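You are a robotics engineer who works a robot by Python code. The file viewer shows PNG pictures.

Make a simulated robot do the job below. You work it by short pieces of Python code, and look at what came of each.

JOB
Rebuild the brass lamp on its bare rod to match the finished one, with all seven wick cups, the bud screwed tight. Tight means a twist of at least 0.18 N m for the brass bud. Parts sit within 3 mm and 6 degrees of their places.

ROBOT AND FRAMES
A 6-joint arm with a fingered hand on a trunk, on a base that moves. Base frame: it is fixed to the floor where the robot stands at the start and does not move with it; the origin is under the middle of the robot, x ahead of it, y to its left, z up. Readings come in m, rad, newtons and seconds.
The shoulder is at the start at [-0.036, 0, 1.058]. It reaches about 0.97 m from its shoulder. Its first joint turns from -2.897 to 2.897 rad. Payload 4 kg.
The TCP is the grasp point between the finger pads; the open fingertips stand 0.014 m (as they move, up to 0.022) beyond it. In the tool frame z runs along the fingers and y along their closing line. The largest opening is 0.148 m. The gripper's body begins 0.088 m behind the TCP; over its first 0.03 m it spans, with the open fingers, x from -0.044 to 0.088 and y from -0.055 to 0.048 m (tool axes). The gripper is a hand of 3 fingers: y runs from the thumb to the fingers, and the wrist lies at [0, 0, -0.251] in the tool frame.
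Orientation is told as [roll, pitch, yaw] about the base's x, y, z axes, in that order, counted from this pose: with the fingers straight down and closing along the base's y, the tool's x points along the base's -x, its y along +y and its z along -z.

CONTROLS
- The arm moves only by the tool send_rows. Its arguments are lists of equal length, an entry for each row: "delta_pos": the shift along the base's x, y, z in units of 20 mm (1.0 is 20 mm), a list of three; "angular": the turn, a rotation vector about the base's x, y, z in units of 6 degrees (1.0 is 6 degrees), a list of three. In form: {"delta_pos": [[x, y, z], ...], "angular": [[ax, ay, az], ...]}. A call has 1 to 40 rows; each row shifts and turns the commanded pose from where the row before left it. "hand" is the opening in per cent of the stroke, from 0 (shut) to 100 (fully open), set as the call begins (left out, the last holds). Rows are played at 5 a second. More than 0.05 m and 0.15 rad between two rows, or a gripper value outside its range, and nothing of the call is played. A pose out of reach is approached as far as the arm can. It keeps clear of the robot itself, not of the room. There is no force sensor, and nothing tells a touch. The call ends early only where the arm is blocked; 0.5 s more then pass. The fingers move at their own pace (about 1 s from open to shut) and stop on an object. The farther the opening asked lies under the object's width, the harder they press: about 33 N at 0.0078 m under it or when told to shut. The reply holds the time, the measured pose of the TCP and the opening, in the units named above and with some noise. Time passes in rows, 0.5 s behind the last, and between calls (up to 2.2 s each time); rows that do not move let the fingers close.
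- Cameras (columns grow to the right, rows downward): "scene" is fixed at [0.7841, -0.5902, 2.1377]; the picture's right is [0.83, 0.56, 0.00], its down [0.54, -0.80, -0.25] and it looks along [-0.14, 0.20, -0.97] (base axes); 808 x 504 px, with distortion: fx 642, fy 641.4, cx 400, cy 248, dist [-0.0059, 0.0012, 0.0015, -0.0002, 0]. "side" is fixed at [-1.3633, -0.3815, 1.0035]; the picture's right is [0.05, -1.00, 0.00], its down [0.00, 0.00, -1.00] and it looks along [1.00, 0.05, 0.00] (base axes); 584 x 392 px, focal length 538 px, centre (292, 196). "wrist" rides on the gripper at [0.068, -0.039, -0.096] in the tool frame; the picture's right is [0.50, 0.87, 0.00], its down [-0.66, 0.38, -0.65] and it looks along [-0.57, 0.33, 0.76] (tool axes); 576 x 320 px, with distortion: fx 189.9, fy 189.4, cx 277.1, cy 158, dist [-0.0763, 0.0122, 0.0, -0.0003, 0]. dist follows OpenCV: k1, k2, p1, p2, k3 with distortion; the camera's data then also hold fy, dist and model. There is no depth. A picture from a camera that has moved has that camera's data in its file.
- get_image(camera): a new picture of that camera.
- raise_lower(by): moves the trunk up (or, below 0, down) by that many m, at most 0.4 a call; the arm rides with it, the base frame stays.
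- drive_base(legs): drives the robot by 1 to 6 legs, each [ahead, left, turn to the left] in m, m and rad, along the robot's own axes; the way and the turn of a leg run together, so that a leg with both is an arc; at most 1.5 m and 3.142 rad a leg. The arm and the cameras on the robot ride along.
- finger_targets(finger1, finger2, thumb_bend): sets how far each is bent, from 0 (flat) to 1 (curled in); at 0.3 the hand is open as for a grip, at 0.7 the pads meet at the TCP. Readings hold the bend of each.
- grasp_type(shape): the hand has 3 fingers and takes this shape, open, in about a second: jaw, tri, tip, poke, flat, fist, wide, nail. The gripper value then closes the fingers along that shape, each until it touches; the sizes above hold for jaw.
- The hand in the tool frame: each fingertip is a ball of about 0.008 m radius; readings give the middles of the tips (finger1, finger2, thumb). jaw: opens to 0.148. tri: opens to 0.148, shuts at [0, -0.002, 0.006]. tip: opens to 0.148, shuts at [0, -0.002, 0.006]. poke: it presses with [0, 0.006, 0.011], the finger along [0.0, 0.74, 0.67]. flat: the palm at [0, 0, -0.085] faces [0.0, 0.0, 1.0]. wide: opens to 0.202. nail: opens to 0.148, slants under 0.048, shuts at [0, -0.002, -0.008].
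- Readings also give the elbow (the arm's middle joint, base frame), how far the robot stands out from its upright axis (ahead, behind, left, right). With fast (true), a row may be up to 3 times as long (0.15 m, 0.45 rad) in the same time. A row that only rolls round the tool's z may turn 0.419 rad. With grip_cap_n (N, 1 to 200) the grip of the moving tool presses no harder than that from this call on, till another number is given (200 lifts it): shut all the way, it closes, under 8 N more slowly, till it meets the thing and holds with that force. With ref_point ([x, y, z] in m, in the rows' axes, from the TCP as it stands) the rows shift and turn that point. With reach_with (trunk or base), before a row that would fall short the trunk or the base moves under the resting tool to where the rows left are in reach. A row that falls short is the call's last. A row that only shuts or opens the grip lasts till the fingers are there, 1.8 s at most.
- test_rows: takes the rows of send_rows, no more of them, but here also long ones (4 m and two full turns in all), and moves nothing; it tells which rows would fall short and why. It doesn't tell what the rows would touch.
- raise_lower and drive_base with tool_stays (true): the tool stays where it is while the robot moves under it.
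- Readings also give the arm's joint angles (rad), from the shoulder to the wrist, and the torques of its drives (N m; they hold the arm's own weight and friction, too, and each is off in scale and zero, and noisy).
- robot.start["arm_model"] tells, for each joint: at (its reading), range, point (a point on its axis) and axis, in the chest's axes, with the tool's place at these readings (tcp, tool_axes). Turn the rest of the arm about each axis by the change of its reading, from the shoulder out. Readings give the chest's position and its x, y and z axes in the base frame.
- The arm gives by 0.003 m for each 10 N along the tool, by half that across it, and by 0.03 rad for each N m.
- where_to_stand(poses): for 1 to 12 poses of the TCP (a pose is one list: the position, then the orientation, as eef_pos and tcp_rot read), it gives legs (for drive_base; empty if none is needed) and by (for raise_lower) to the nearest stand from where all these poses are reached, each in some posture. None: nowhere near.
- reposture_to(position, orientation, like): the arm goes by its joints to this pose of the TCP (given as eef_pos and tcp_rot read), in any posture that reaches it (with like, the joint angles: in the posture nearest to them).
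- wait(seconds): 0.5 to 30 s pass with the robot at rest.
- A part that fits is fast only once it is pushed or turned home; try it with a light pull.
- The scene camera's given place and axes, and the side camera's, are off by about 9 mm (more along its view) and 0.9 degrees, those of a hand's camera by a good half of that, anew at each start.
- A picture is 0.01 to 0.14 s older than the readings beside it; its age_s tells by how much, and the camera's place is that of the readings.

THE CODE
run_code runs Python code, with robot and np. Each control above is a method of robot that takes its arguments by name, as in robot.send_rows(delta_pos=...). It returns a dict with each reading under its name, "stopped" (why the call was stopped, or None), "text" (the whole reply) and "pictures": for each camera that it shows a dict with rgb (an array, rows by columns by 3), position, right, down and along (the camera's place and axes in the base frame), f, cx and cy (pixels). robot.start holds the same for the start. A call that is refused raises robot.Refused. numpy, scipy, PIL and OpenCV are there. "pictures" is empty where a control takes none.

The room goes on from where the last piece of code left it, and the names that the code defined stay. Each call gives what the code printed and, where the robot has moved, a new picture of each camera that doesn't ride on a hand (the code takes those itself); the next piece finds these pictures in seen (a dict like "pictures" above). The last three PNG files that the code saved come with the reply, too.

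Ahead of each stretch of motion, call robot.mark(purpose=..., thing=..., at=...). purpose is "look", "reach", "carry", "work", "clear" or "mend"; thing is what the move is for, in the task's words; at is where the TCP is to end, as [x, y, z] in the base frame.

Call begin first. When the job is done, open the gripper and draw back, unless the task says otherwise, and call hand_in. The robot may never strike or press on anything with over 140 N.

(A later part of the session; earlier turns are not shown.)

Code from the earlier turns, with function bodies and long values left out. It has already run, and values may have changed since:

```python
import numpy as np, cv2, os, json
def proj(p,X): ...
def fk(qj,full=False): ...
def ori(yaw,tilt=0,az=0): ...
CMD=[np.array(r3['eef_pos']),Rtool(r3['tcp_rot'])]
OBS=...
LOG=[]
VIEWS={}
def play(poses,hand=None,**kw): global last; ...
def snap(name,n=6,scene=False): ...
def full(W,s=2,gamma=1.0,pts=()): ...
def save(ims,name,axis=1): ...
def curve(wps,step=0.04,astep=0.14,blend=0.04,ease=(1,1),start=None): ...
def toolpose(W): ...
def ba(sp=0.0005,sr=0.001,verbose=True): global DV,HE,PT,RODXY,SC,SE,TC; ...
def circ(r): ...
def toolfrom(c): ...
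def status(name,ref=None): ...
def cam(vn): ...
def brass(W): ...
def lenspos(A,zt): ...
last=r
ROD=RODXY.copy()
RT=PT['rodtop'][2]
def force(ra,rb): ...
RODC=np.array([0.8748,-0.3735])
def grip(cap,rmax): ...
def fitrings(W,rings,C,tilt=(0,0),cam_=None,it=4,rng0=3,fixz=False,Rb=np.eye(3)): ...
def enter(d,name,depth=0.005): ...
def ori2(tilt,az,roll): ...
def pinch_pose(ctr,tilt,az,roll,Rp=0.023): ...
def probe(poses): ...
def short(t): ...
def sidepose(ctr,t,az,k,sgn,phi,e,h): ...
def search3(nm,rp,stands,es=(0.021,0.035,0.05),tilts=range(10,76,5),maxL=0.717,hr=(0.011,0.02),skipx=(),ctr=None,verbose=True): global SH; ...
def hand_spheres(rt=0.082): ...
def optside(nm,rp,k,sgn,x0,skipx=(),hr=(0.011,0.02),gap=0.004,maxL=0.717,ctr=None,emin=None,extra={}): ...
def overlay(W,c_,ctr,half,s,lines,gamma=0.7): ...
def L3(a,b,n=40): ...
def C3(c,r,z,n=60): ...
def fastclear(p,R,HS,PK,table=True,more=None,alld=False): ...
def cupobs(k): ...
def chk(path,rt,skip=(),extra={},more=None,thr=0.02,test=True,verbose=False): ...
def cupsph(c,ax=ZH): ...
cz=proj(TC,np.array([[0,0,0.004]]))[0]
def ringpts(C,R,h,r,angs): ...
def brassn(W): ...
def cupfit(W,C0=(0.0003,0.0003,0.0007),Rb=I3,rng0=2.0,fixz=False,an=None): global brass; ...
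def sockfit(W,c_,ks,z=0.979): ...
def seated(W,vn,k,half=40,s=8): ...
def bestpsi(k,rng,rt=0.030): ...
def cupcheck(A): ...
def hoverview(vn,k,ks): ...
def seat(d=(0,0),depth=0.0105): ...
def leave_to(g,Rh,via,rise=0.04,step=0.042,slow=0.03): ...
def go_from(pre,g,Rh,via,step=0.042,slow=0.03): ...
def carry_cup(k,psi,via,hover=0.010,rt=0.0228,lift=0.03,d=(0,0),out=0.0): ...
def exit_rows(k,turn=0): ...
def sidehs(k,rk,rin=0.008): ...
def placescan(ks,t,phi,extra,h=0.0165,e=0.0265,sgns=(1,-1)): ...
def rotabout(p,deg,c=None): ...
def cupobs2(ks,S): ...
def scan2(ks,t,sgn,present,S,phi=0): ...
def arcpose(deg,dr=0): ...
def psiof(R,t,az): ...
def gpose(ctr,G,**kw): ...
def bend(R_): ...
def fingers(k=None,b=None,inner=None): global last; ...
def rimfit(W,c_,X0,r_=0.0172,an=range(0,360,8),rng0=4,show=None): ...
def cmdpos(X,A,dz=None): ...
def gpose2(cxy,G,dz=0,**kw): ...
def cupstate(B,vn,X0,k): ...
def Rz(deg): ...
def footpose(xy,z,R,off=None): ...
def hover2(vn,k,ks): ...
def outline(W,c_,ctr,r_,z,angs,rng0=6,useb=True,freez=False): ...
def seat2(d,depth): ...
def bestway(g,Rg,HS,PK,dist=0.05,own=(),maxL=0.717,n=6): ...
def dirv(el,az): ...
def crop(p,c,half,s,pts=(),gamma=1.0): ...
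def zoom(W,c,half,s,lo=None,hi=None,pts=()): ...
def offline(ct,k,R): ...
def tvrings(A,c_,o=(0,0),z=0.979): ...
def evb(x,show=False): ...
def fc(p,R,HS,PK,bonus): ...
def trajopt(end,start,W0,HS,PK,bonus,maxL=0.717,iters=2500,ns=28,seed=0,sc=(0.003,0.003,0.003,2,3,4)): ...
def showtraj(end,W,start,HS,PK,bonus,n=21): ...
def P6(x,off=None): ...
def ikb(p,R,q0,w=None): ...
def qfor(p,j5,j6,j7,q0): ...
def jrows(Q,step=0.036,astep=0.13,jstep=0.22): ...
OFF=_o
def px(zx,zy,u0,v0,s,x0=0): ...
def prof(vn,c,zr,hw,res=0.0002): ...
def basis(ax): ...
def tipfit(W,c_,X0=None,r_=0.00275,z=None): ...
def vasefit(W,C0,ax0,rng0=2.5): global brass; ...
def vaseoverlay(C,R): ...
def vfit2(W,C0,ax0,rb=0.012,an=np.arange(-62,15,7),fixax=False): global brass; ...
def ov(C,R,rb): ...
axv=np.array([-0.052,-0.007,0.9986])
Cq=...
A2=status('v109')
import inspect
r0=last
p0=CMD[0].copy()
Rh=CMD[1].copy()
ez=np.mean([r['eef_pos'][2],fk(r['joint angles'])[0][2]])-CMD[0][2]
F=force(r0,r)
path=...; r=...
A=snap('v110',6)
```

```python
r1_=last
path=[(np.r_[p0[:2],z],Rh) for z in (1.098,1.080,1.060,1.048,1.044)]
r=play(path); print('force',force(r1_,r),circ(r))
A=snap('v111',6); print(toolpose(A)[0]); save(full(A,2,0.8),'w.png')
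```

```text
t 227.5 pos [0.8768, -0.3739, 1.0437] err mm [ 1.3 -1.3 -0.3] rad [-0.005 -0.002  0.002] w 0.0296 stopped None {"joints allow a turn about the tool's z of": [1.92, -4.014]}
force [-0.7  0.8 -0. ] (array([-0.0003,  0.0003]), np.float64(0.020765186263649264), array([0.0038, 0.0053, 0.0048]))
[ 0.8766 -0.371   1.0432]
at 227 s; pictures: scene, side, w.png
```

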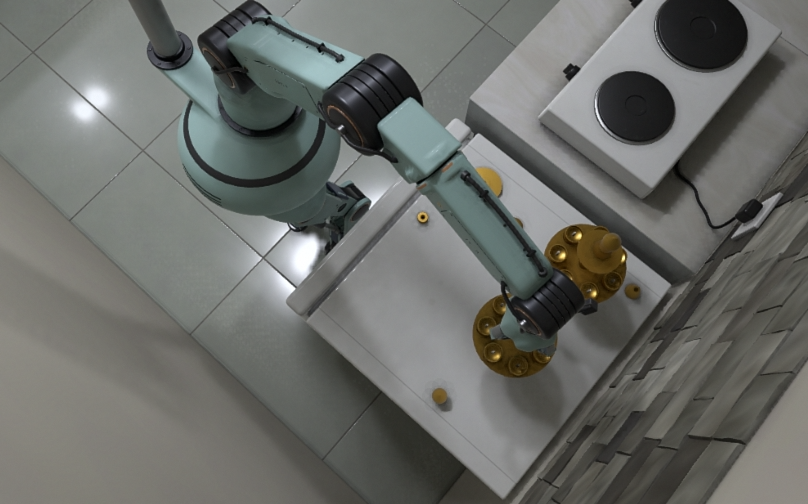

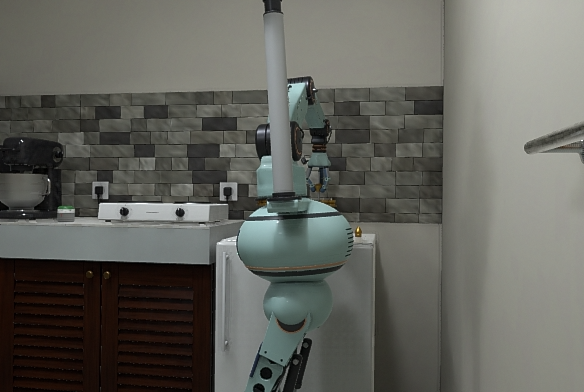

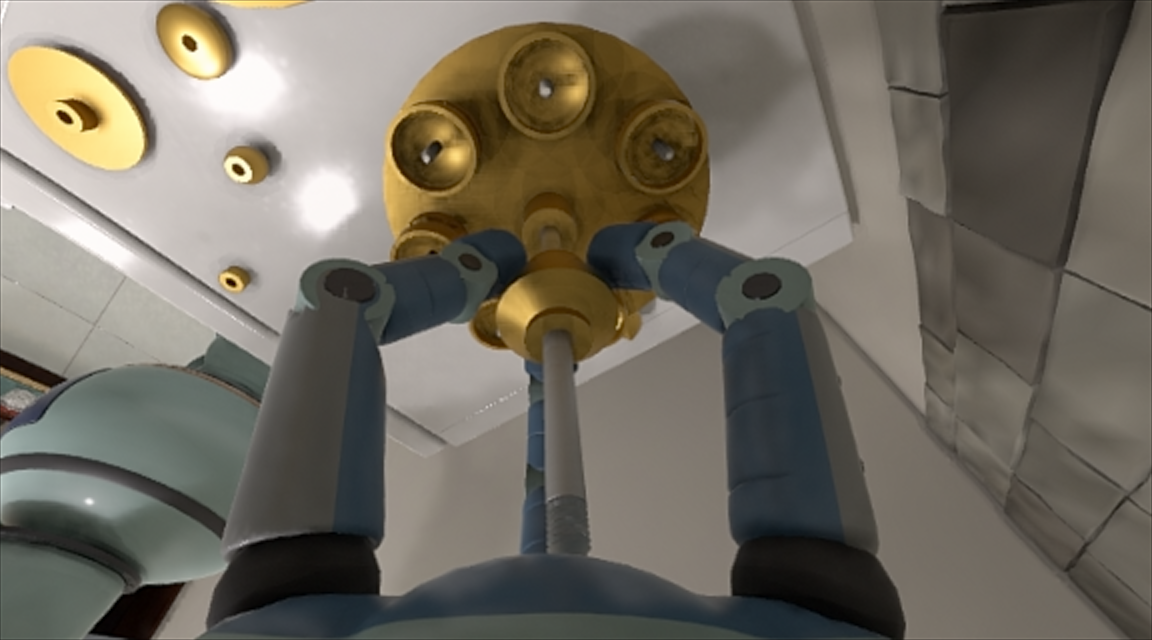

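```python
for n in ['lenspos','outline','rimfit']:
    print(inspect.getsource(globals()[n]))
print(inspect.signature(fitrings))
OBS['vase']=(ROD.copy(),0.019,0.9945,1.029)
for i,(p,R,rr) in enumerate(LOG):
    if rr.get('shape')=='nail': print(i,np.round(p,4),round(psiof(R),1),rr['width'],rr['fingertips'],rr['t'])
```

```text
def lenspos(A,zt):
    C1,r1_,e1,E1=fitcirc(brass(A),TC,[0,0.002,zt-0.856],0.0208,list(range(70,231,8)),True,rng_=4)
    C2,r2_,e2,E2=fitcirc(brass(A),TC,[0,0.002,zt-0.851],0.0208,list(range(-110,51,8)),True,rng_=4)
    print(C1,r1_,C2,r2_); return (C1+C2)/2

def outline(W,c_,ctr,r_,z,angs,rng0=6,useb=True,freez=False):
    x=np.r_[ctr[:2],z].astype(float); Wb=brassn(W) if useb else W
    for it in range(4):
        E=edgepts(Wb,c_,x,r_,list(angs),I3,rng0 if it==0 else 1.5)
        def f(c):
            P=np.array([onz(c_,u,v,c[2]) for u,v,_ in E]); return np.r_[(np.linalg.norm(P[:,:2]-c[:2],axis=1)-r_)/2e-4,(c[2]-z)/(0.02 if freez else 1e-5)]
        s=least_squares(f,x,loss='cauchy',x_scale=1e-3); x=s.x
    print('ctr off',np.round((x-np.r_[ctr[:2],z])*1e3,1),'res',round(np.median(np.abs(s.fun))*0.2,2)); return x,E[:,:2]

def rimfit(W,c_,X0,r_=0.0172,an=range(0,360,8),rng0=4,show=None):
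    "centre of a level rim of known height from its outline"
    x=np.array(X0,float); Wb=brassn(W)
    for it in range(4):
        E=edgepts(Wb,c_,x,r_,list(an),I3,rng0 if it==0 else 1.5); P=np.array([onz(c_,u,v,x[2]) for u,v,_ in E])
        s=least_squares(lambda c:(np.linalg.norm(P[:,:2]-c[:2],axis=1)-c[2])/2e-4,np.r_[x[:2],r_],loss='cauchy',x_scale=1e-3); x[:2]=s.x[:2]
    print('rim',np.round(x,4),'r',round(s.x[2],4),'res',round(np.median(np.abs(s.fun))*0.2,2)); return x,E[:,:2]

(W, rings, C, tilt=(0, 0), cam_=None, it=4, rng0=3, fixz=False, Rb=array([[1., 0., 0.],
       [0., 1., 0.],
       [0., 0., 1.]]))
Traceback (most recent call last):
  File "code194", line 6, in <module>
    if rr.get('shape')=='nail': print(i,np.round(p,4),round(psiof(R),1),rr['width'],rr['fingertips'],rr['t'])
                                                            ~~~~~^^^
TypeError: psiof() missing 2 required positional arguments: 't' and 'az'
at 227 s; pictures: none, as the robot has not moved
```

```python
def yawof(R): return np.degrees(np.arctan2(R[1,1]*0-R[0,1],R[1,1]))
print(yawof(ori(-90)),yawof(ori(-164)),yawof(CMD[1]))
for i,(p,R,rr) in enumerate(LOG):
    if rr.get('shape')=='nail': print(i,np.round(p,4),round(yawof(R),1),rr['width'],rr['fingertips'],rr['t'])
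for vn,W in VIEWS.items():
    if W.get('read',{}).get('shape')=='nail': print(vn,np.round(W['cmd'][0],4))
LA=np.array([0.7671,-0.1596])
for yaw in (-164,-150,-135,-120,-105,-90):
    Rg=ori(yaw); g=np.r_[LA-OFF[:2],0.8485+0.04]
    path=leave_to(g,Rg,[(np.r_[0.82,-0.26,1.10],Rg)],rise=0.04,slow=0.001)
    path=path[:-3]+[(g-[0,0,0.04],Rg)]
    print(yaw); chk(path,0.033,skip=('table','lensA','vase'),test=False)
```

```text
-89.99999999999999 -164.0 -164.15308838892074
18 [ 0.6581 -0.2662  0.885 ] -60.0 0.0993 [[0.0432, 0.0247, 0.0064], [-0.0453, 0.0274, 0.0062], [-0.0009, -0.0596, 0.0058]] 40.4
19 [ 0.6611 -0.2635  0.8555] -60.0 0.0482 [[0.0271, 0.0155, -0.0078], [-0.0267, 0.0157, -0.0072], [0.0003, -0.0323, -0.0085]] 42.4
20 [ 0.6611 -0.2635  0.8485] -60.0 0.0481 [[0.0267, 0.0165, -0.0092], [-0.0268, 0.0159, -0.0092], [0.0003, -0.0323, -0.0085]] 43.0
21 [ 0.6611 -0.2635  0.8485] -60.0 0.0395 [[0.0229, 0.0141, -0.0082], [-0.023, 0.0132, -0.0079], [0.0005, -0.0285, -0.008]] 43.7
22 [ 0.6611 -0.2635  0.8625] -60.0 0.0391 [[0.0225, 0.0133, -0.0085], [-0.023, 0.0126, -0.009], [0.0005, -0.0275, -0.0089]] 44.5
23 [ 0.8752 -0.373   1.1303] -90.0 0.0381 [[0.0225, 0.0133, -0.0085], [-0.023, 0.0126, -0.009], [0.0002, -0.0264, -0.0079]] 49.4
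24 [ 0.875  -0.373   1.1033] -90.0 0.0381 [[0.0228, 0.0132, -0.0087], [-0.0234, 0.0135, -0.0083], [0.0002, -0.0264, -0.0079]] 51.0
25 [ 0.875 -0.373  1.044] -90.0 0.038 [[0.0226, 0.0143, -0.0091], [-0.0229, 0.014, -0.0084], [0.0002, -0.0264, -0.0079]] 52.3
v18 [ 0.6581 -0.2662  0.885 ]
v19 [ 0.6611 -0.2635  0.8555]
v20 [ 0.6611 -0.2635  0.8485]
v21 [ 0.6611 -0.2635  0.8485]
v22 [ 0.6611 -0.2635  0.8625]
v23 [ 0.6611 -0.2635  0.8625]
v24 [ 0.8752 -0.373   1.1303]
v25 [ 0.875  -0.373   1.1033]
-164
rows 13 clear {'mtray': (0.4, 9), 'rod': (12.4, 0), 'bead': (3.0, 12), 'mwick': (11.1, 8), 'mtop': (18.2, 5), 'm4': (1.6, 8)} L 0.6673 j7 [1.05 1.36] j6min 0.6 dq 0.1
-150
rows 13 clear {'mtray': (-0.9, 8), 'mdisc': (19.1, 7), 'rod': (12.4, 0), 'bead': (5.6, 12), 'mwick': (8.3, 8), 'm3': (13.7, 9), 'm4': (1.8, 8)} L 0.6673 j7 [0.98 1.12] j6min 0.6 dq 0.1
-135
rows 14 clear {'mtray': (2.3, 9), 'mdisc': (14.9, 7), 'rod': (12.4, 0), 'bead': (15.2, 13), 'sdisc': (19.4, 13), 'mwick': (10.0, 9), 'm3': (9.7, 9), 'm4': (7.2, 8)} L 0.6673 j7 [0.73 1.05] j6min 0.6 dq 0.09
-120
rows 15 clear {'mtray': (8.3, 10), 'mdisc': (17.3, 8), 'rod': (12.4, 0), 'sdisc': (14.9, 14), 'mwick': (15.4, 10), 'm3': (13.2, 10), 'm4': (15.2, 9)} L 0.6676 j7 [0.47 1.05] j6min 0.6 dq 0.11
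-105
rows 17 clear {'mtray': (17.4, 12), 'rod': (12.4, 0), 'sdisc': (15.7, 16)} L 0.6676 j7 [0.21 1.05] j6min 0.6 dq 0.12
-90
rows 19 clear {'rod': (12.4, 0)} L 0.6676 j7 [-0.05  1.05] j6min 0.6 dq 0.12
at 227 s; pictures: none, as the robot has not moved
```

```python
Rg=ori(-90); g=np.r_[LA-np.array([0.0015,0.0015]),0.866]
path=leave_to(g,Rg,[(np.r_[0.845,-0.31,1.095],ori(-135)),(np.r_[0.785,-0.20,1.03],Rg)],rise=0.045,slow=0.02)
ok,c=chk(path,0.034,skip=('table','lensA'),verbose=True)
ok2,c2=chk(path[:6],0.082,skip=('table','lensA'),test=False)
ok3,c3=chk(path[:9],0.06,skip=('table','lensA'),test=False)
```

```text
0 [ 0.875 -0.373  1.052] [1.62 0.87 1.04 0.1  1.19 1.05] vase 0.0127
1 [ 0.875 -0.372  1.072] [1.62 0.86 1.01 0.1  1.23 1.05] rod 0.0206
2 [ 0.868 -0.358  1.09 ] [1.6  0.82 1.03 0.09 1.27 0.95] rod 0.0164
3 [ 0.86  -0.341  1.092] [1.58 0.79 1.07 0.09 1.26 0.84] rod 0.0199
4 [ 0.852 -0.324  1.094] [1.55 0.76 1.11 0.08 1.26 0.73] rod 0.0267
5 [ 0.843 -0.307  1.091] [1.53 0.73 1.17 0.08 1.24 0.62] rod 0.0331
6 [ 0.833 -0.288  1.082] [1.5  0.7  1.24 0.08 1.19 0.51] rod 0.042
7 [ 0.823 -0.269  1.071] [1.46 0.68 1.32 0.08 1.14 0.4 ] mdisc 0.0289
8 [ 0.812 -0.25   1.06 ] [1.43 0.66 1.39 0.08 1.09 0.29] mdisc 0.0226
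9 [ 0.802 -0.231  1.048] [1.4  0.64 1.45 0.08 1.04 0.19] mdisc 0.0289
10 [ 0.791 -0.211  1.035] [1.36 0.63 1.51 0.08 0.99 0.08] m4 0.0431
11 [ 0.781 -0.191  1.003] [1.32 0.65 1.57 0.09 0.9  0.03] m4 0.0381
12 [ 0.774 -0.179  0.965] [1.29 0.7  1.61 0.09 0.82 0.05] mtray 0.0332
13 [ 0.768 -0.166  0.926] [1.26 0.75 1.64 0.1  0.73 0.07] mtray 0.034
14 [ 0.767 -0.164  0.906] [1.26 0.79 1.64 0.11 0.69 0.07] mtray 0.0342
15 [ 0.766 -0.161  0.886] [1.25 0.82 1.64 0.11 0.66 0.07] table 0.023
16 [ 0.766 -0.161  0.877] [1.25 0.84 1.64 0.11 0.64 0.07] table 0.014
17 [ 0.766 -0.161  0.87 ] [1.25 0.85 1.64 0.12 0.63 0.07] table 0.007
18 [ 0.766 -0.161  0.866] [1.25 0.86 1.64 0.12 0.62 0.07] table 0.003
rows 19 clear {'rod': (12.4, 0), 'vase': (8.6, 0)} L 0.6677 j7 [0.03 1.05] j6min 0.62 dq 0.11
every row is in reach
rows 6 clear {'rod': (12.4, 0)} L 0.6677 j7 [0.62 1.05] j6min 1.19 dq 0.11
rows 9 clear {'mdisc': (7.7, 8), 'rod': (12.4, 0)} L 0.6677 j7 [0.29 1.05] j6min 1.09 dq 0.11
at 227 s; pictures: scene, side
```

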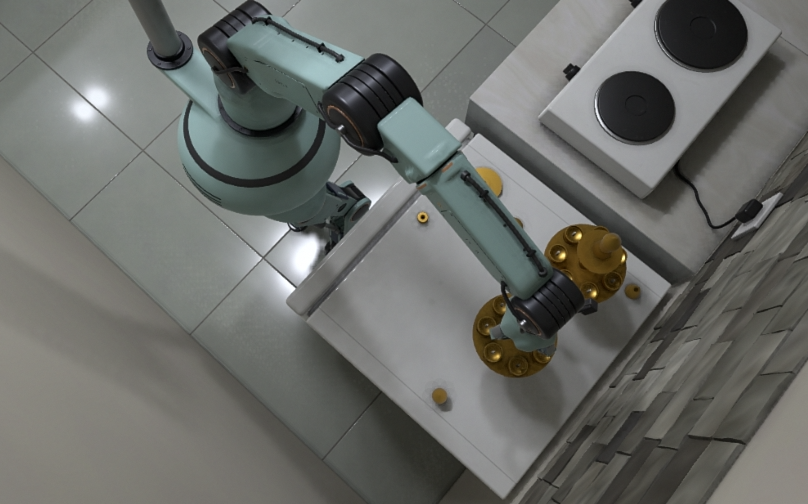

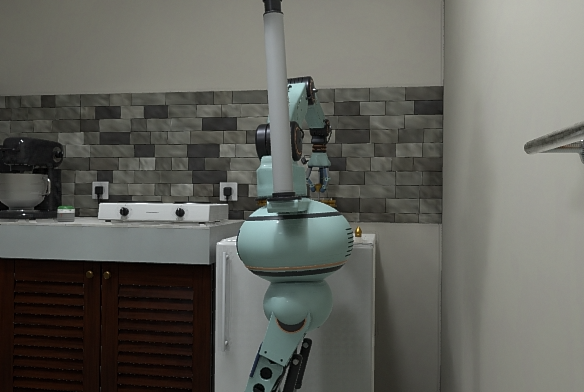

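```python
robot.mark(purpose='clear',thing='vase',at=[float(x) for x in CMD[0]])
last=robot.grasp_type(shape='nail'); print(last['fingertips'],last['width'])
A=snap('v112',4); save(full(A,2,0.8),'w.png')
```

```text
[[0.0675, 0.0389, 0.0071], [-0.0678, 0.0397, 0.0066], [-0.0005, -0.0802, 0.007]] 0.1409
at 228 s; pictures: scene, side, w.png
```

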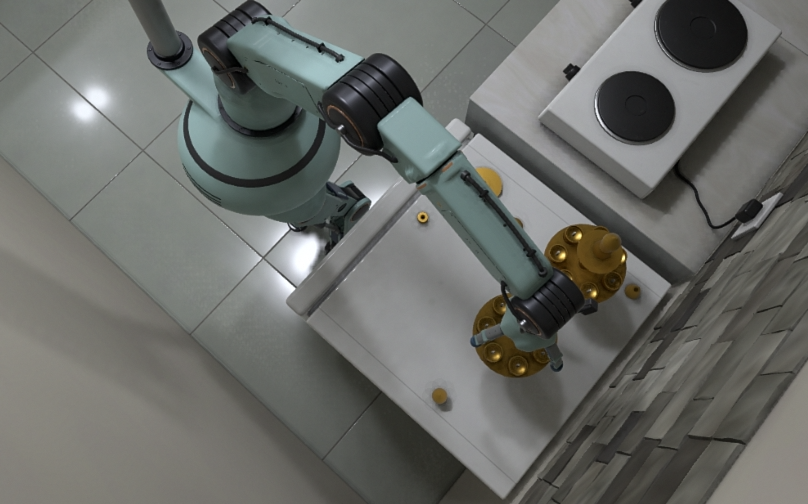

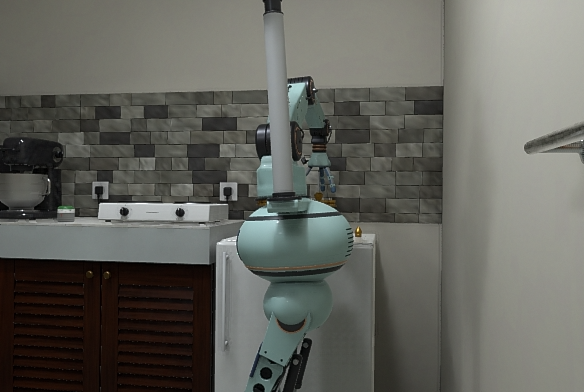

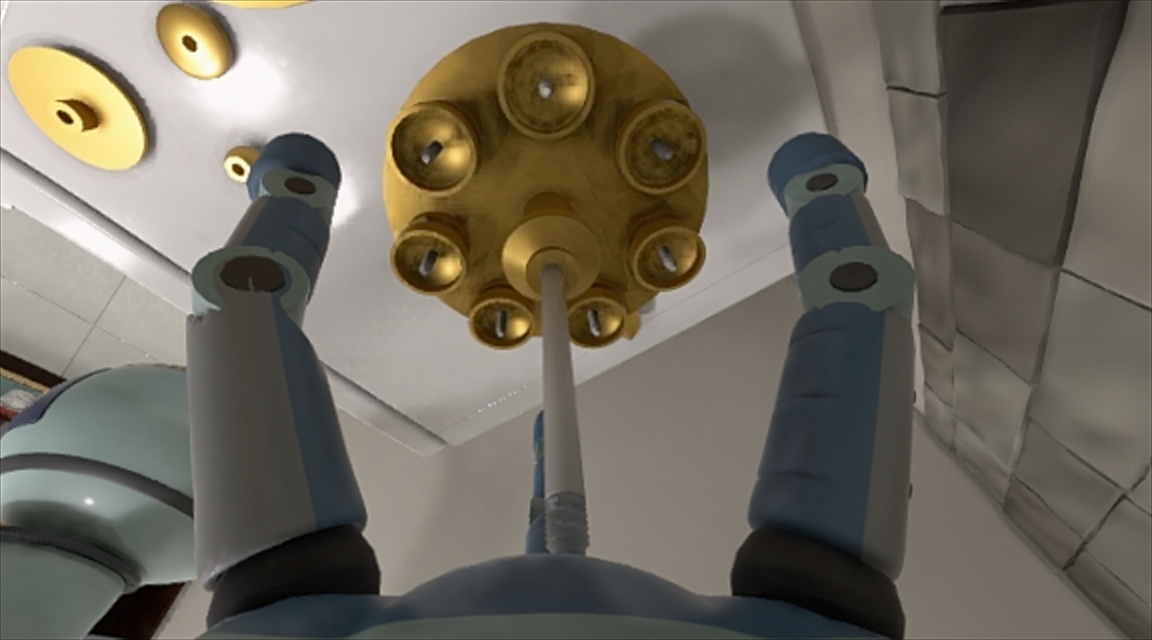

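```python
c_=cam('v112')
x,E=outline(A,c_,ROD,0.0185,1.018,range(0,360,10),useb=False); print(x)
robot.mark(purpose='reach',thing='upper flat disc',at=[float(g[0]),float(g[1]),0.8485])
r=play(path,hand=32,grip_cap_n=200); print(circ(r))
A=snap('v113',6); zt=toolpose(A)[0][2]; print(toolpose(A)[0])
C=lenspos(A,zt); print(C)
save(full(A,2,0.9,pts=proj(TC,C3(C,0.0208,zt-0.854,40))),'w.png')
```

```text
ctr off [-0.4  0.4  0. ] res 0.57
[ 0.8759 -0.3716  1.018 ]
t 232.6 pos [0.767, -0.1599, 0.865] err mm [ 1.4  1.2 -1. ] rad [-0.002 -0.005 -0.001] w 0.0483 stopped None {"joints allow a turn about the tool's z of": [2.967, -2.967]}
(array([ 0.0005, -0.0007]), np.float64(0.03191592031209331), array([-0.008 , -0.0086, -0.0083]))
[ 0.7675 -0.1595  0.8651]
[-0.0013  0.0001  0.0091] 0.020768126382260027 [-0.0005 -0.0003  0.0141] 0.02008579907253507
[-0.0009 -0.0001  0.0116]
at 233 s; pictures: scene, side, w.png
```

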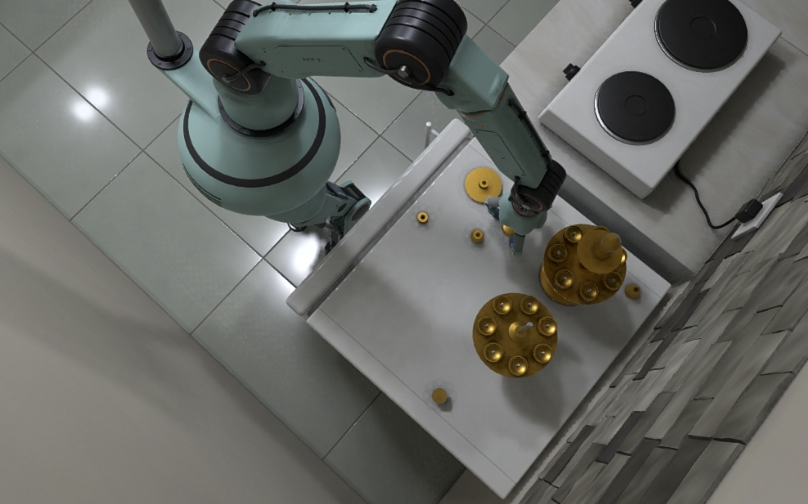

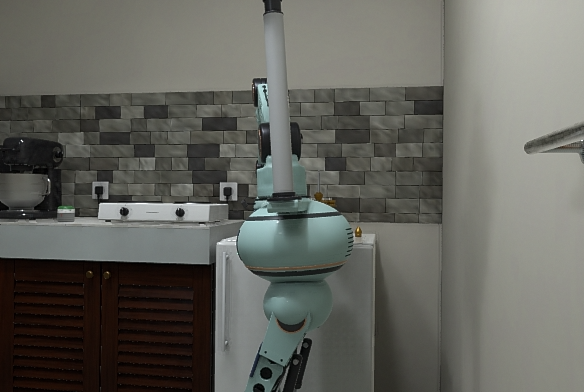

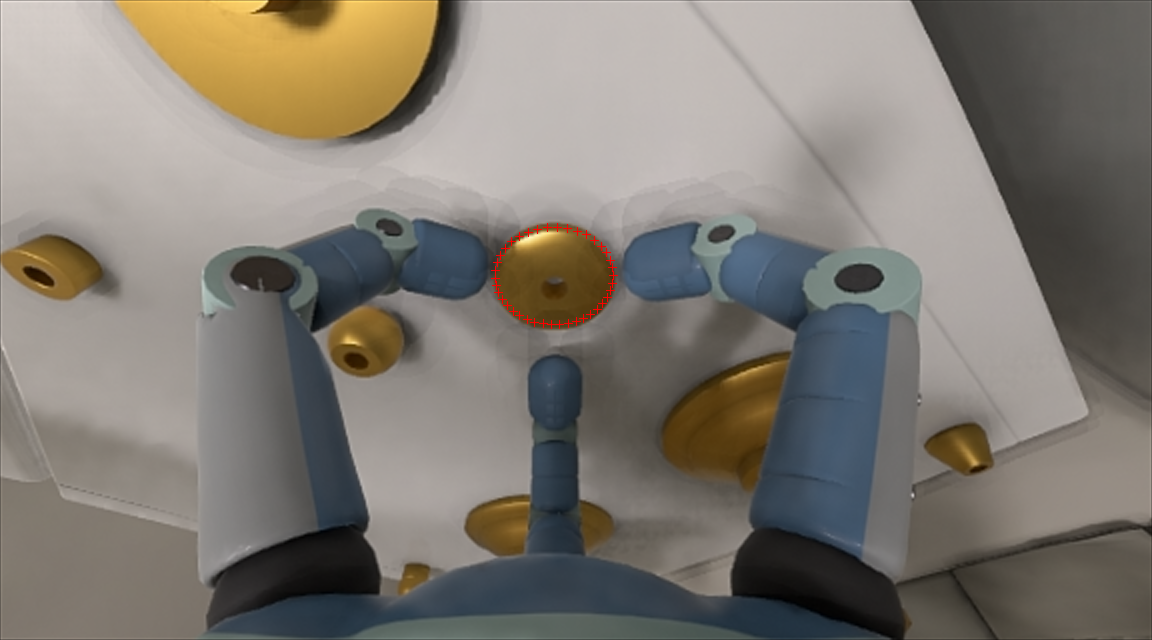

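```python
d=CMD[1]@np.r_[C[:2]-np.array([0.0001,-0.0005]),0]; p1=CMD[0]+d; print(d)
r0=last
r=play([(np.r_[p1[:2],z],Rg) for z in (0.858,0.852,0.8485)]); print(force(r0,r),circ(r))
ok=grip(5,0.029); print(ok)
A=snap('v114',6); zt=toolpose(A)[0][2]; print(toolpose(A)[0])
C=lenspos(A,zt); print(C)
save(zoom(A,cz,(70,50),7),'w.png')
```

```text
[ 0.0004 -0.001   0.    ]
t 233.6 pos [0.7669, -0.1635, 0.8493] err mm [ 0.9 -1.4  0.8] rad [ 0.    -0.006  0.001] w 0.0485 stopped None {"joints allow a turn about the tool's z of": [2.967, -2.967]}
[-0.9 -0.3  5.3] (array([0.0005, 0.0006]), np.float64(0.03125912536152233), array([-0.008 , -0.0086, -0.0081]))
t 234.3 pos [0.767, -0.1634, 0.8498] err mm [ 1.  -1.3  1.3] rad [-0.002 -0.006  0.001] w 0.0386 stopped None {"joints allow a turn about the tool's z of": [2.967, -2.967]}
grip [-0.0001  0.0001] 0.0274 [-0.0086 -0.0085 -0.0082]
True
[ 0.7681 -0.1615  0.8517]
[-0.0021  0.001  -0.0043] 0.021339062303263007 [ 0.0008 -0.0006  0.0007] 0.01862107958565023
[-0.0007  0.0002 -0.0018]
at 234 s; pictures: scene, side, w.png
```

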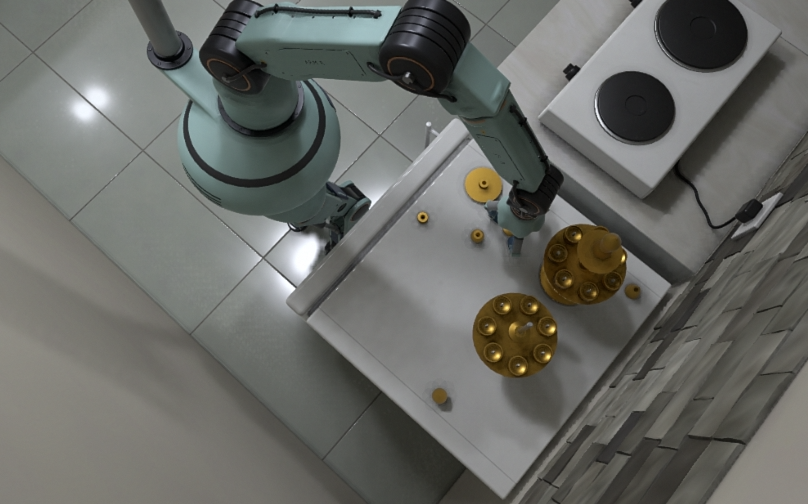

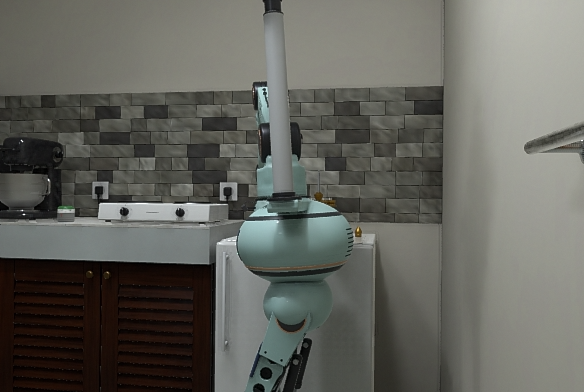

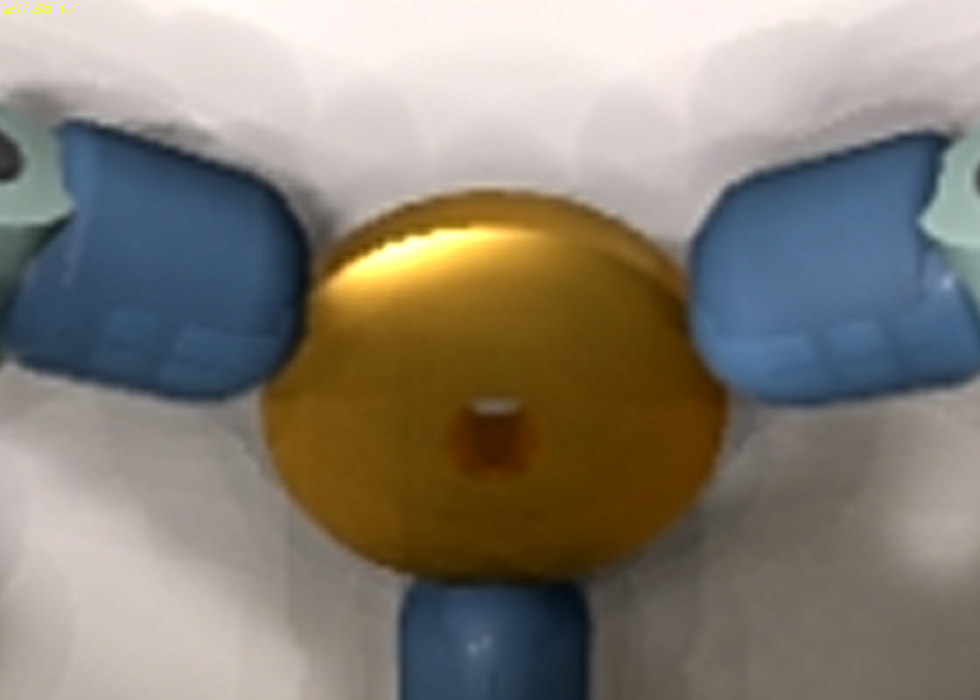

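```python
save([zoom(VIEWS[v],cz,(45,40),6) for v in ('v21','v23','v114')],'w.png')
OBS.pop('lensA',None)
hb=np.array([-0.0003,0.0002,0.0013]); gap=0.025
tgt=np.r_[RODC,RT+gap]-Rg@hb; p0=CMD[0].copy()
pre=[(p0+[0,0,z],Rg) for z in (0.006,0.014,0.024)]
path=pre+curve([(p0+[0,0,0.07],Rg),(np.r_[0.782,-0.215,1.06],Rg),(np.r_[0.835,-0.32,tgt[2]+0.004],Rg),(tgt,Rg)],step=0.034,blend=[0.03,0.05,0.04],start=pre[-1],ease=(1,1))
more=np.array([[0.016*np.cos(a),0.016*np.sin(a),-0.004,0.0055] for a in np.linspace(0,6.28,12,endpoint=False)]+[[0,0,-0.004,0.0055]])
ok,c=chk(path,0.028,skip=('table',),more=more,verbose=True)
```

```text
0 [ 0.766 -0.162  0.854] [1.25 0.89 1.63 0.12 0.61 0.06] table -0.0085
1 [ 0.766 -0.162  0.862] [1.25 0.87 1.63 0.12 0.62 0.06] table -0.0005
2 [ 0.766 -0.162  0.872] [1.25 0.85 1.64 0.11 0.64 0.07] table 0.0095
3 [ 0.766 -0.162  0.888] [1.25 0.82 1.64 0.11 0.66 0.07] table 0.0253
4 [ 0.767 -0.165  0.92 ] [1.26 0.76 1.64 0.1  0.72 0.07] mtray 0.0362
5 [ 0.77  -0.174  0.95 ] [1.28 0.71 1.63 0.1  0.78 0.06] mtray 0.0361
6 [ 0.773 -0.185  0.979] [1.3  0.67 1.61 0.09 0.84 0.04] mtray 0.0401
7 [ 0.776 -0.196  1.008] [1.33 0.63 1.59 0.09 0.91 0.02] m4 0.0459
8 [ 0.78  -0.208  1.037] [1.35 0.6  1.55 0.08 0.98 0.  ] m4 0.056
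9 [ 0.787 -0.225  1.063] [ 1.39  0.59  1.49  0.08  1.05 -0.02] mdisc 0.0566
10 [ 0.797 -0.245  1.085] [ 1.43  0.59  1.42  0.08  1.12 -0.06] mdisc 0.0554
11 [ 0.808 -0.267  1.105] [ 1.47  0.61  1.34  0.08  1.19 -0.09] mtop 0.0607
12 [ 0.819 -0.289  1.124] [ 1.5   0.64  1.24  0.07  1.26 -0.12] rod 0.0462
13 [ 0.832 -0.312  1.141] [ 1.54  0.68  1.13  0.07  1.34 -0.15] rod 0.0333
14 [ 0.848 -0.338  1.149] [ 1.58  0.75  0.99  0.07  1.41 -0.19] rod 0.0183
15 [ 0.867 -0.363  1.148] [ 1.61  0.84  0.81  0.07  1.49 -0.21] rod 0.0158
16 [ 0.875 -0.373  1.147] [ 1.63  0.89  0.73  0.07  1.53 -0.22] rod 0.0227
rows 17 clear {'rod': (13.8, 15)} L 0.7001 j7 [-0.22  0.07] j6min 0.61 dq 0.17
every row is in reach
at 234 s; pictures: scene, side, w.png
```

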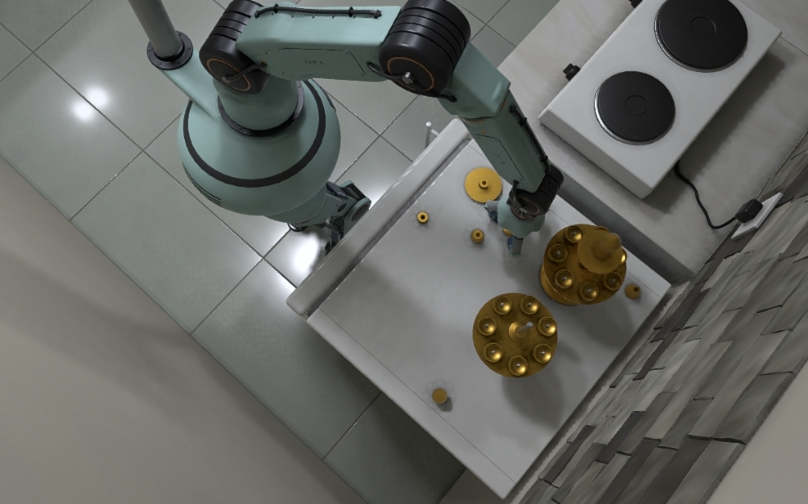

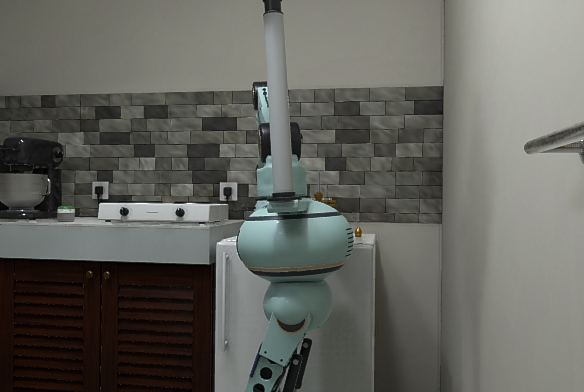

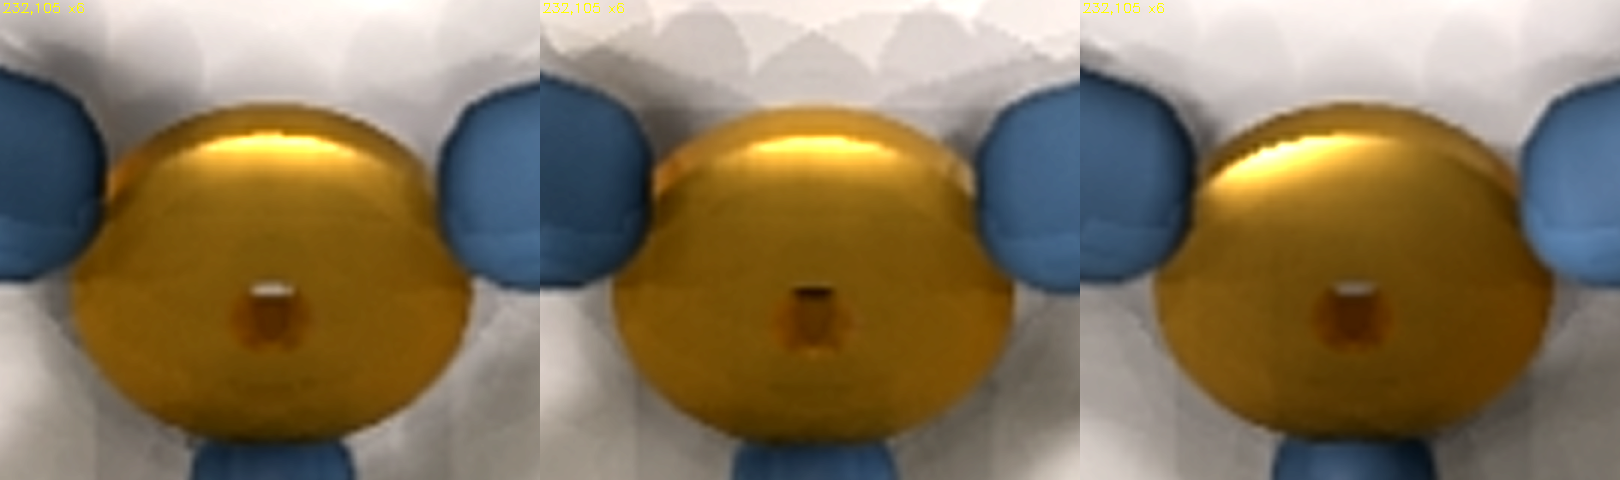

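```python
gap=0.005; tgt=np.r_[RODC,RT+gap]-Rg@hb
path=pre+curve([(p0+[0,0,0.07],Rg),(np.r_[0.782,-0.215,1.06],Rg),(np.r_[0.835,-0.32,tgt[2]+0.02],Rg),(tgt+[0,0,0.016],Rg)],step=0.034,blend=[0.03,0.05,0.04],start=pre[-1],ease=(1,0))+[(tgt+[0,0,z],Rg) for z in (0.007,0.002,0)]
ok,c=chk(path,0.028,skip=('table',),more=more)
robot.mark(purpose='carry',thing='upper flat disc',at=[float(tgt[0]),float(tgt[1]),1.044])
r=play(path[:3]); A=snap('v115',3); C=lenspos(A,0.8517); print(circ(r))
if ok and np.linalg.norm(C[:2])<0.003:
    r=play(path[3:]); A=status('v116'); C=lenspos(A,0.8517)
    c_=cam('v116'); x,E=outline(A,c_,ROD,0.0185,1.018,range(0,360,10),useb=False); print(x)
save(zoom(A,(277,135),(80,60),7),'w.png')
```

```text
rows 19 clear {'rod': (5.0, 18)} L 0.6988 j7 [-0.23  0.07] j6min 0.61 dq 0.19
every row is in reach
t 235.3 pos [0.7661, -0.163, 0.8729] err mm [ 0.1 -0.9  0.4] rad [-0.002 -0.006 -0.001] w 0.0391 stopped None {"joints allow a turn about the tool's z of": [2.967, -2.967]}
[-0.0027  0.0014 -0.0043] 0.02154428225617178 [ 0.0009 -0.0009  0.0007] 0.018274010861876744
(array([-0.0002, -0.0002]), np.float64(0.027038901561735957), array([-0.0094, -0.0096, -0.0095]))
t 238.9 pos [0.8776, -0.3735, 1.1247] err mm [ 3.  -0.3 -2.3] rad [ 0.002 -0.001  0.001] w 0.0387 stopped None {"joints allow a turn about the tool's z of": [3.142, -2.793]}
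fk-cmd [ 2.1 -1.3 -0.8] tq [1.93, -26.54, 0.38, -7.21, 0.06, -0.07, 0.17] circ (array([-0.0002,  0.    ]), np.float64(0.02693652330475232), array([-0.0094, -0.0096, -0.0087]))
[-0.0026  0.001  -0.0043] 0.02147315290732998 [ 0.001  -0.0011  0.0007] 0.01824620594177421
ctr off [-0.5 -1.1  0. ] res 0.6
[ 0.8758 -0.3731  1.018 ]
at 239 s; pictures: scene, side, w.png
```

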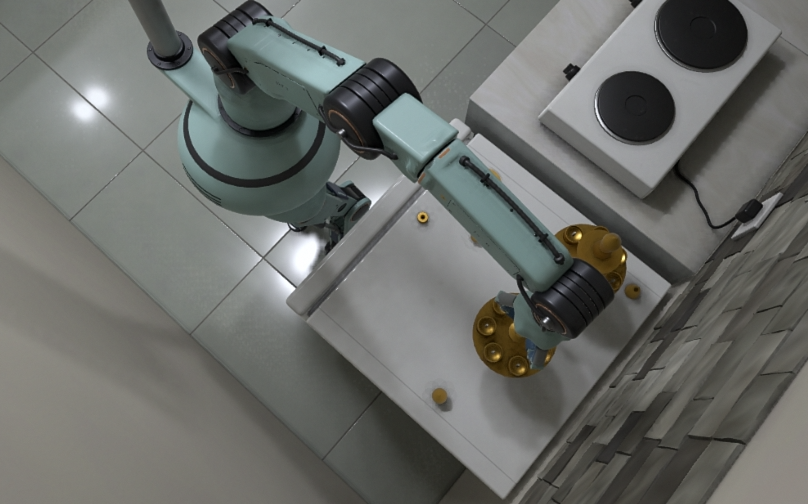

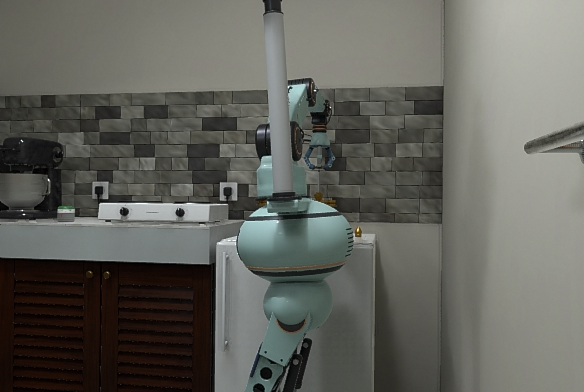

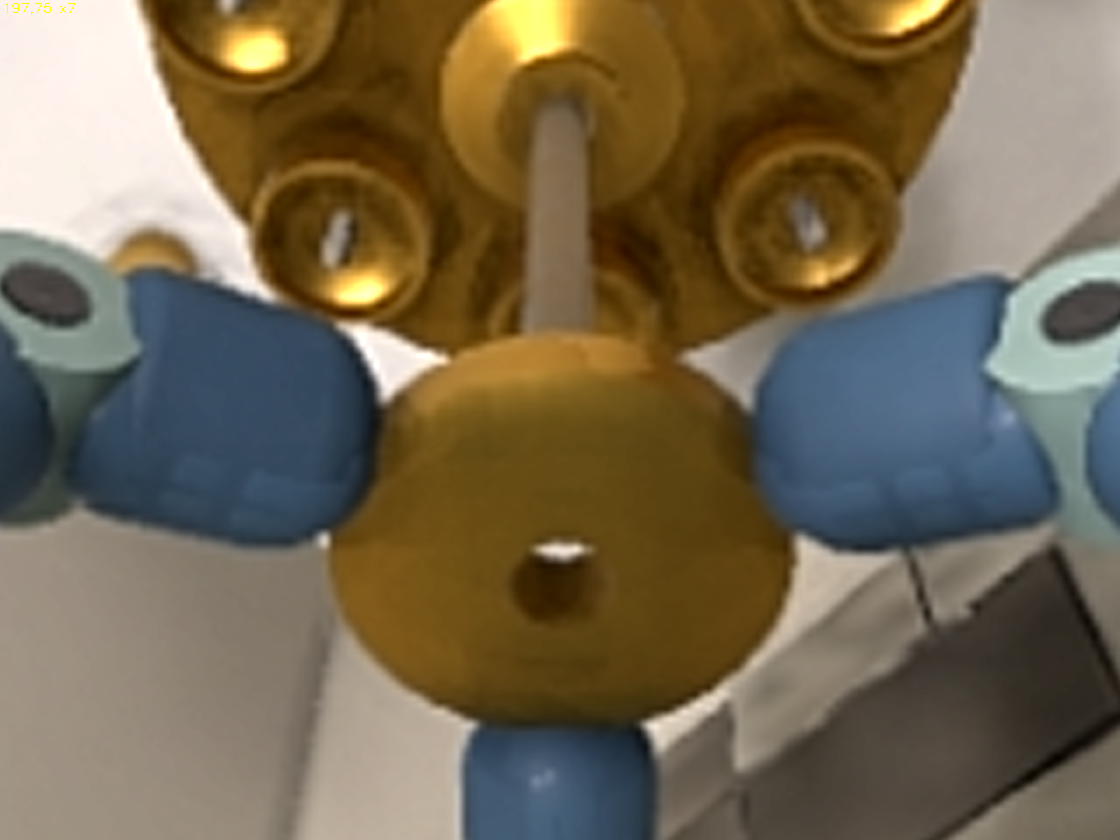

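```python
def rodline(A,z_lo,z_hi):
    "lateral offset of the rod (tool frame, along the picture's right) at depths z_tool"
    g=A['avg'].astype(np.float32); b=(g[...,0]-g[...,2])/(g.sum(2)+30); out=[]
    for zt_ in np.linspace(z_lo,z_hi,12):
        e=np.array([0.5,0.866,0]); s=np.linspace(-0.009,0.009,91); P=proj(TC,np.c_[s[:,None]*e[:2],np.full(len(s),zt_)]).astype(np.float32)
        pr=cv2.remap(b,P[None,:,0],P[None,:,1],cv2.INTER_LINEAR)[0]; w=np.clip((np.percentile(pr,80)+pr.min())/2-pr,0,None)>0
        out.append((zt_,s[w].mean(),w.sum()*0.0002))
    return np.array(out)
print(np.round(rodline(A,0.035,0.085)*1e3,1))
p,R=toolpose(A); print(p,R[:,2], 'h',p+R@hb)
for v in ('v24','v25','v112','v116'):
    c_=cam(v); print(v,np.round(VIEWS[v]['cmd'][0],4),np.round(toolpose(VIEWS[v])[0],4),np.round(toolfrom(c_)[0],4),np.round(toolfrom(c_)[1][:,2],4))
c_=cam('v116')
for r_,z in ((0.0185,1.018),(0.0095,1.029),(0.0773,0.979)):
    x,E=outline(A,c_,ROD,r_,z,range(0,360,10),useb=r_>0.05,rng0=3)
    save(zoom(A,(277,85),(80,60),7,pts=E),'w%d.png'%int(r_*1e4))
```

```text
[[35.  -1.1  8.4]
 [39.5 -1.   8.6]
 [44.1 -1.   8.6]
 [48.6 -0.9  8.8]
 [53.2 -1.1  8.8]
 [57.7 -1.   8.6]
 [62.3 -1.2  8.6]
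 [66.8 -1.   8.6]
 [71.4 -1.1  8.4]
 [75.9 -1.1  8.4]
 [80.5 -1.1  8.4]
 [85.  -1.1  8.4]]
[ 0.8769 -0.3725  1.1276] [-0.0006  0.0038 -1.    ] h [ 0.8771 -0.3727  1.1263]
v24 [ 0.8752 -0.373   1.1303] [ 0.8763 -0.3713  1.1293] [ 0.8763 -0.3713  1.1293] [ 0.0008  0.0009 -1.    ]
v25 [ 0.875  -0.373   1.1033] [ 0.8767 -0.3717  1.1025] [ 0.8767 -0.3717  1.1025] [-0.0005  0.0015 -1.    ]
v112 [ 0.8755 -0.3726  1.044 ] [ 0.8772 -0.3715  1.0445] [ 0.8772 -0.3715  1.0445] [ 0.0549  0.0052 -0.9985]
v116 [ 0.8746 -0.3732  1.127 ] [ 0.8769 -0.3725  1.1276] [ 0.8769 -0.3725  1.1276] [-0.0006  0.0038 -1.    ]
ctr off [-0.5 -1.1  0. ] res 0.63
ctr off [-1.4  0.6 -0. ] res 0.44
ctr off [ 0.3 -0.4 -0. ] res 0.9
at 239 s; pictures: w185.png, w95.png, w772.png
```

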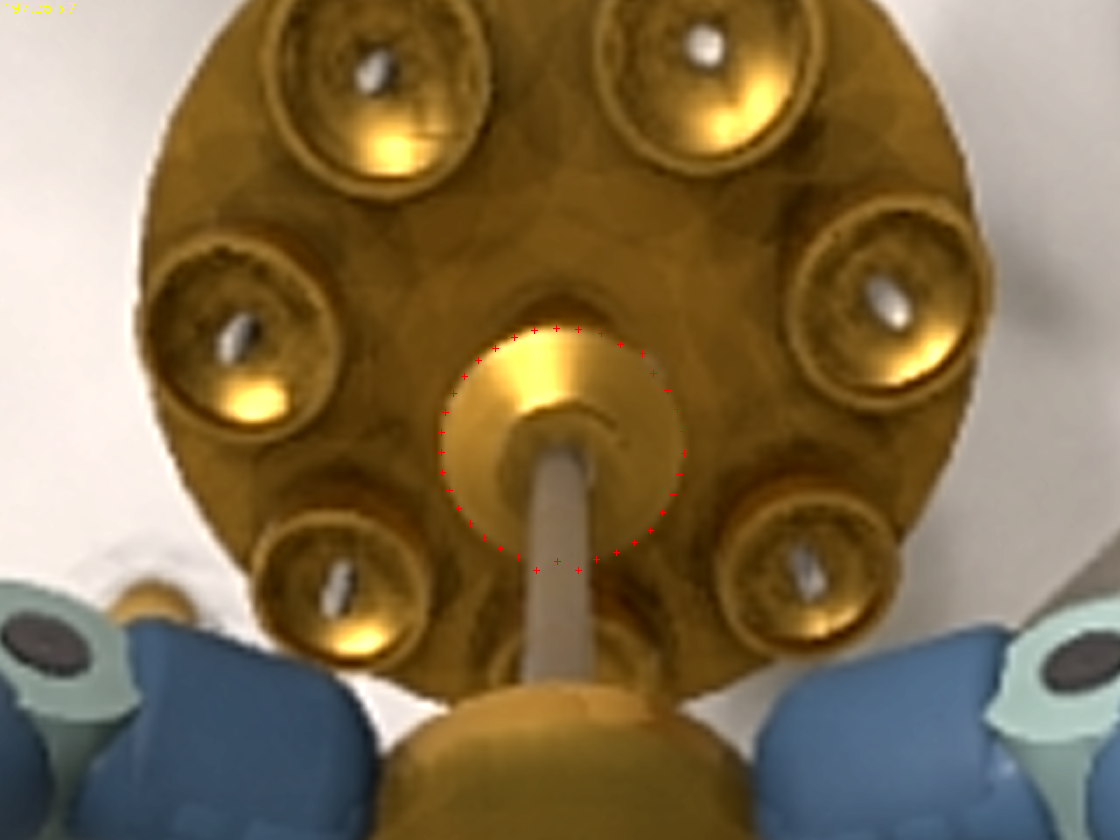

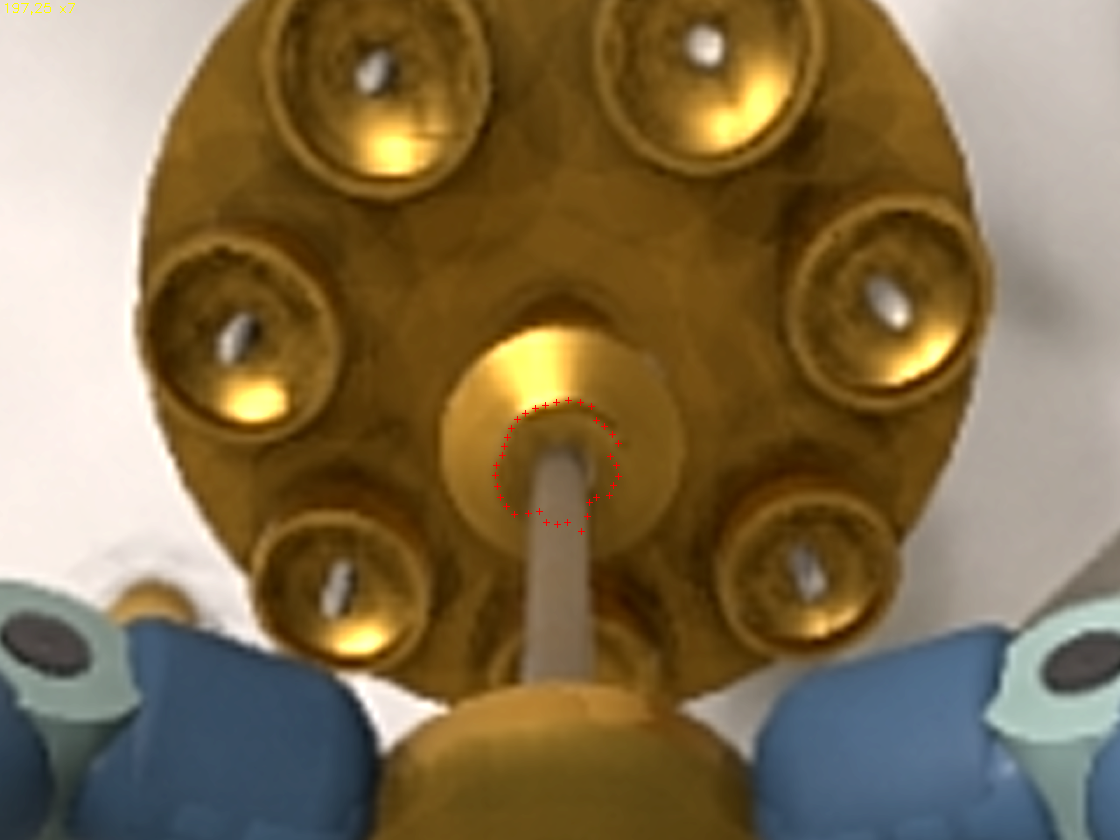

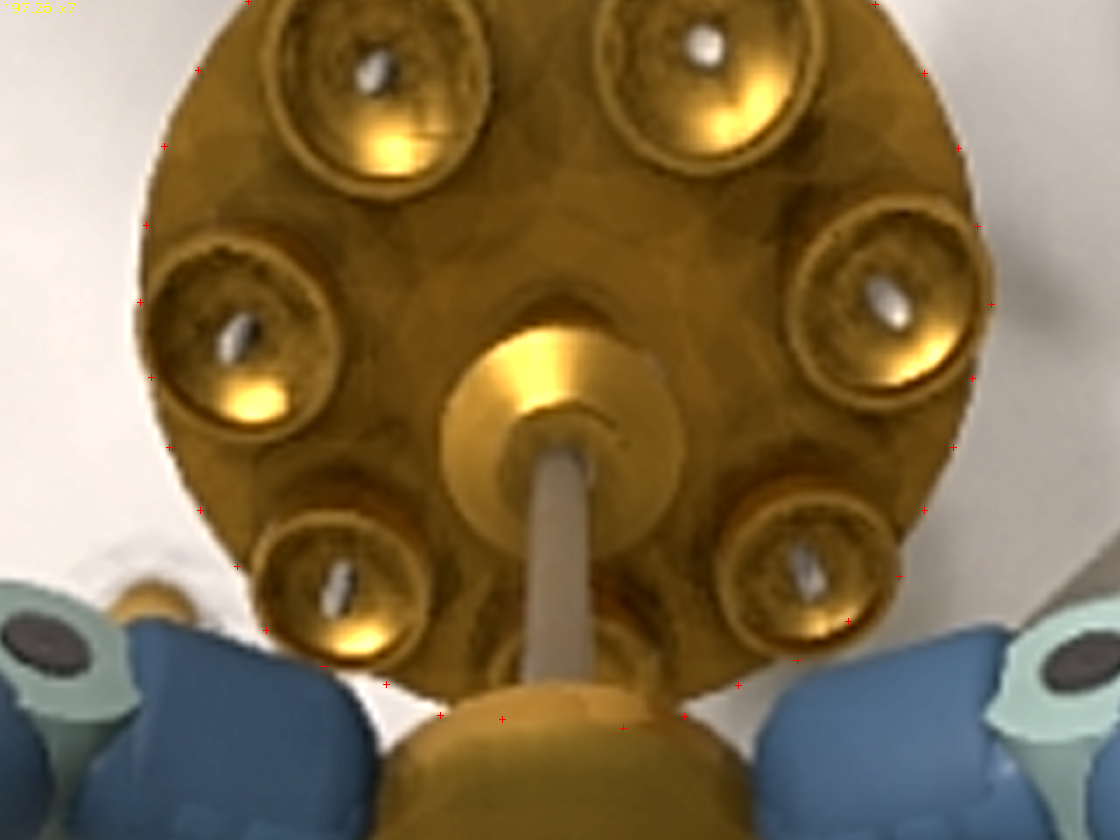

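```python
ok,A,F=enter(np.array([-0.0007,0.0001,0.0052]),'v117',depth=0.007); print(ok)
C=lenspos(A,0.8517)
save(zoom(A,(277,135),(80,60),7),'w.png')
```

```text
t 240.2 pos [0.8749, -0.3727, 1.1148] err mm [ 1.   0.4 -0. ] rad [ 0.002 -0.001  0.001] w 0.0384 stopped None {"joints allow a turn about the tool's z of": [3.142, -2.793]}
fk-cmd [ 1.5 -0.7 -0.4] tq [2.63, -25.5, 0.73, -7.49, 0.12, -0.15, 0.14] circ (array([-0.0002,  0.    ]), np.float64(0.02692430106724278), array([-0.0078, -0.0096, -0.0087]))
z lag mm -0.2 force [-0.5  0.2  0.8]
True
[-0.0026  0.001  -0.0043] 0.02144901270852791 [ 0.0016 -0.0013  0.0007] 0.01808316323013721
at 240 s; pictures: scene, side, w.png
```

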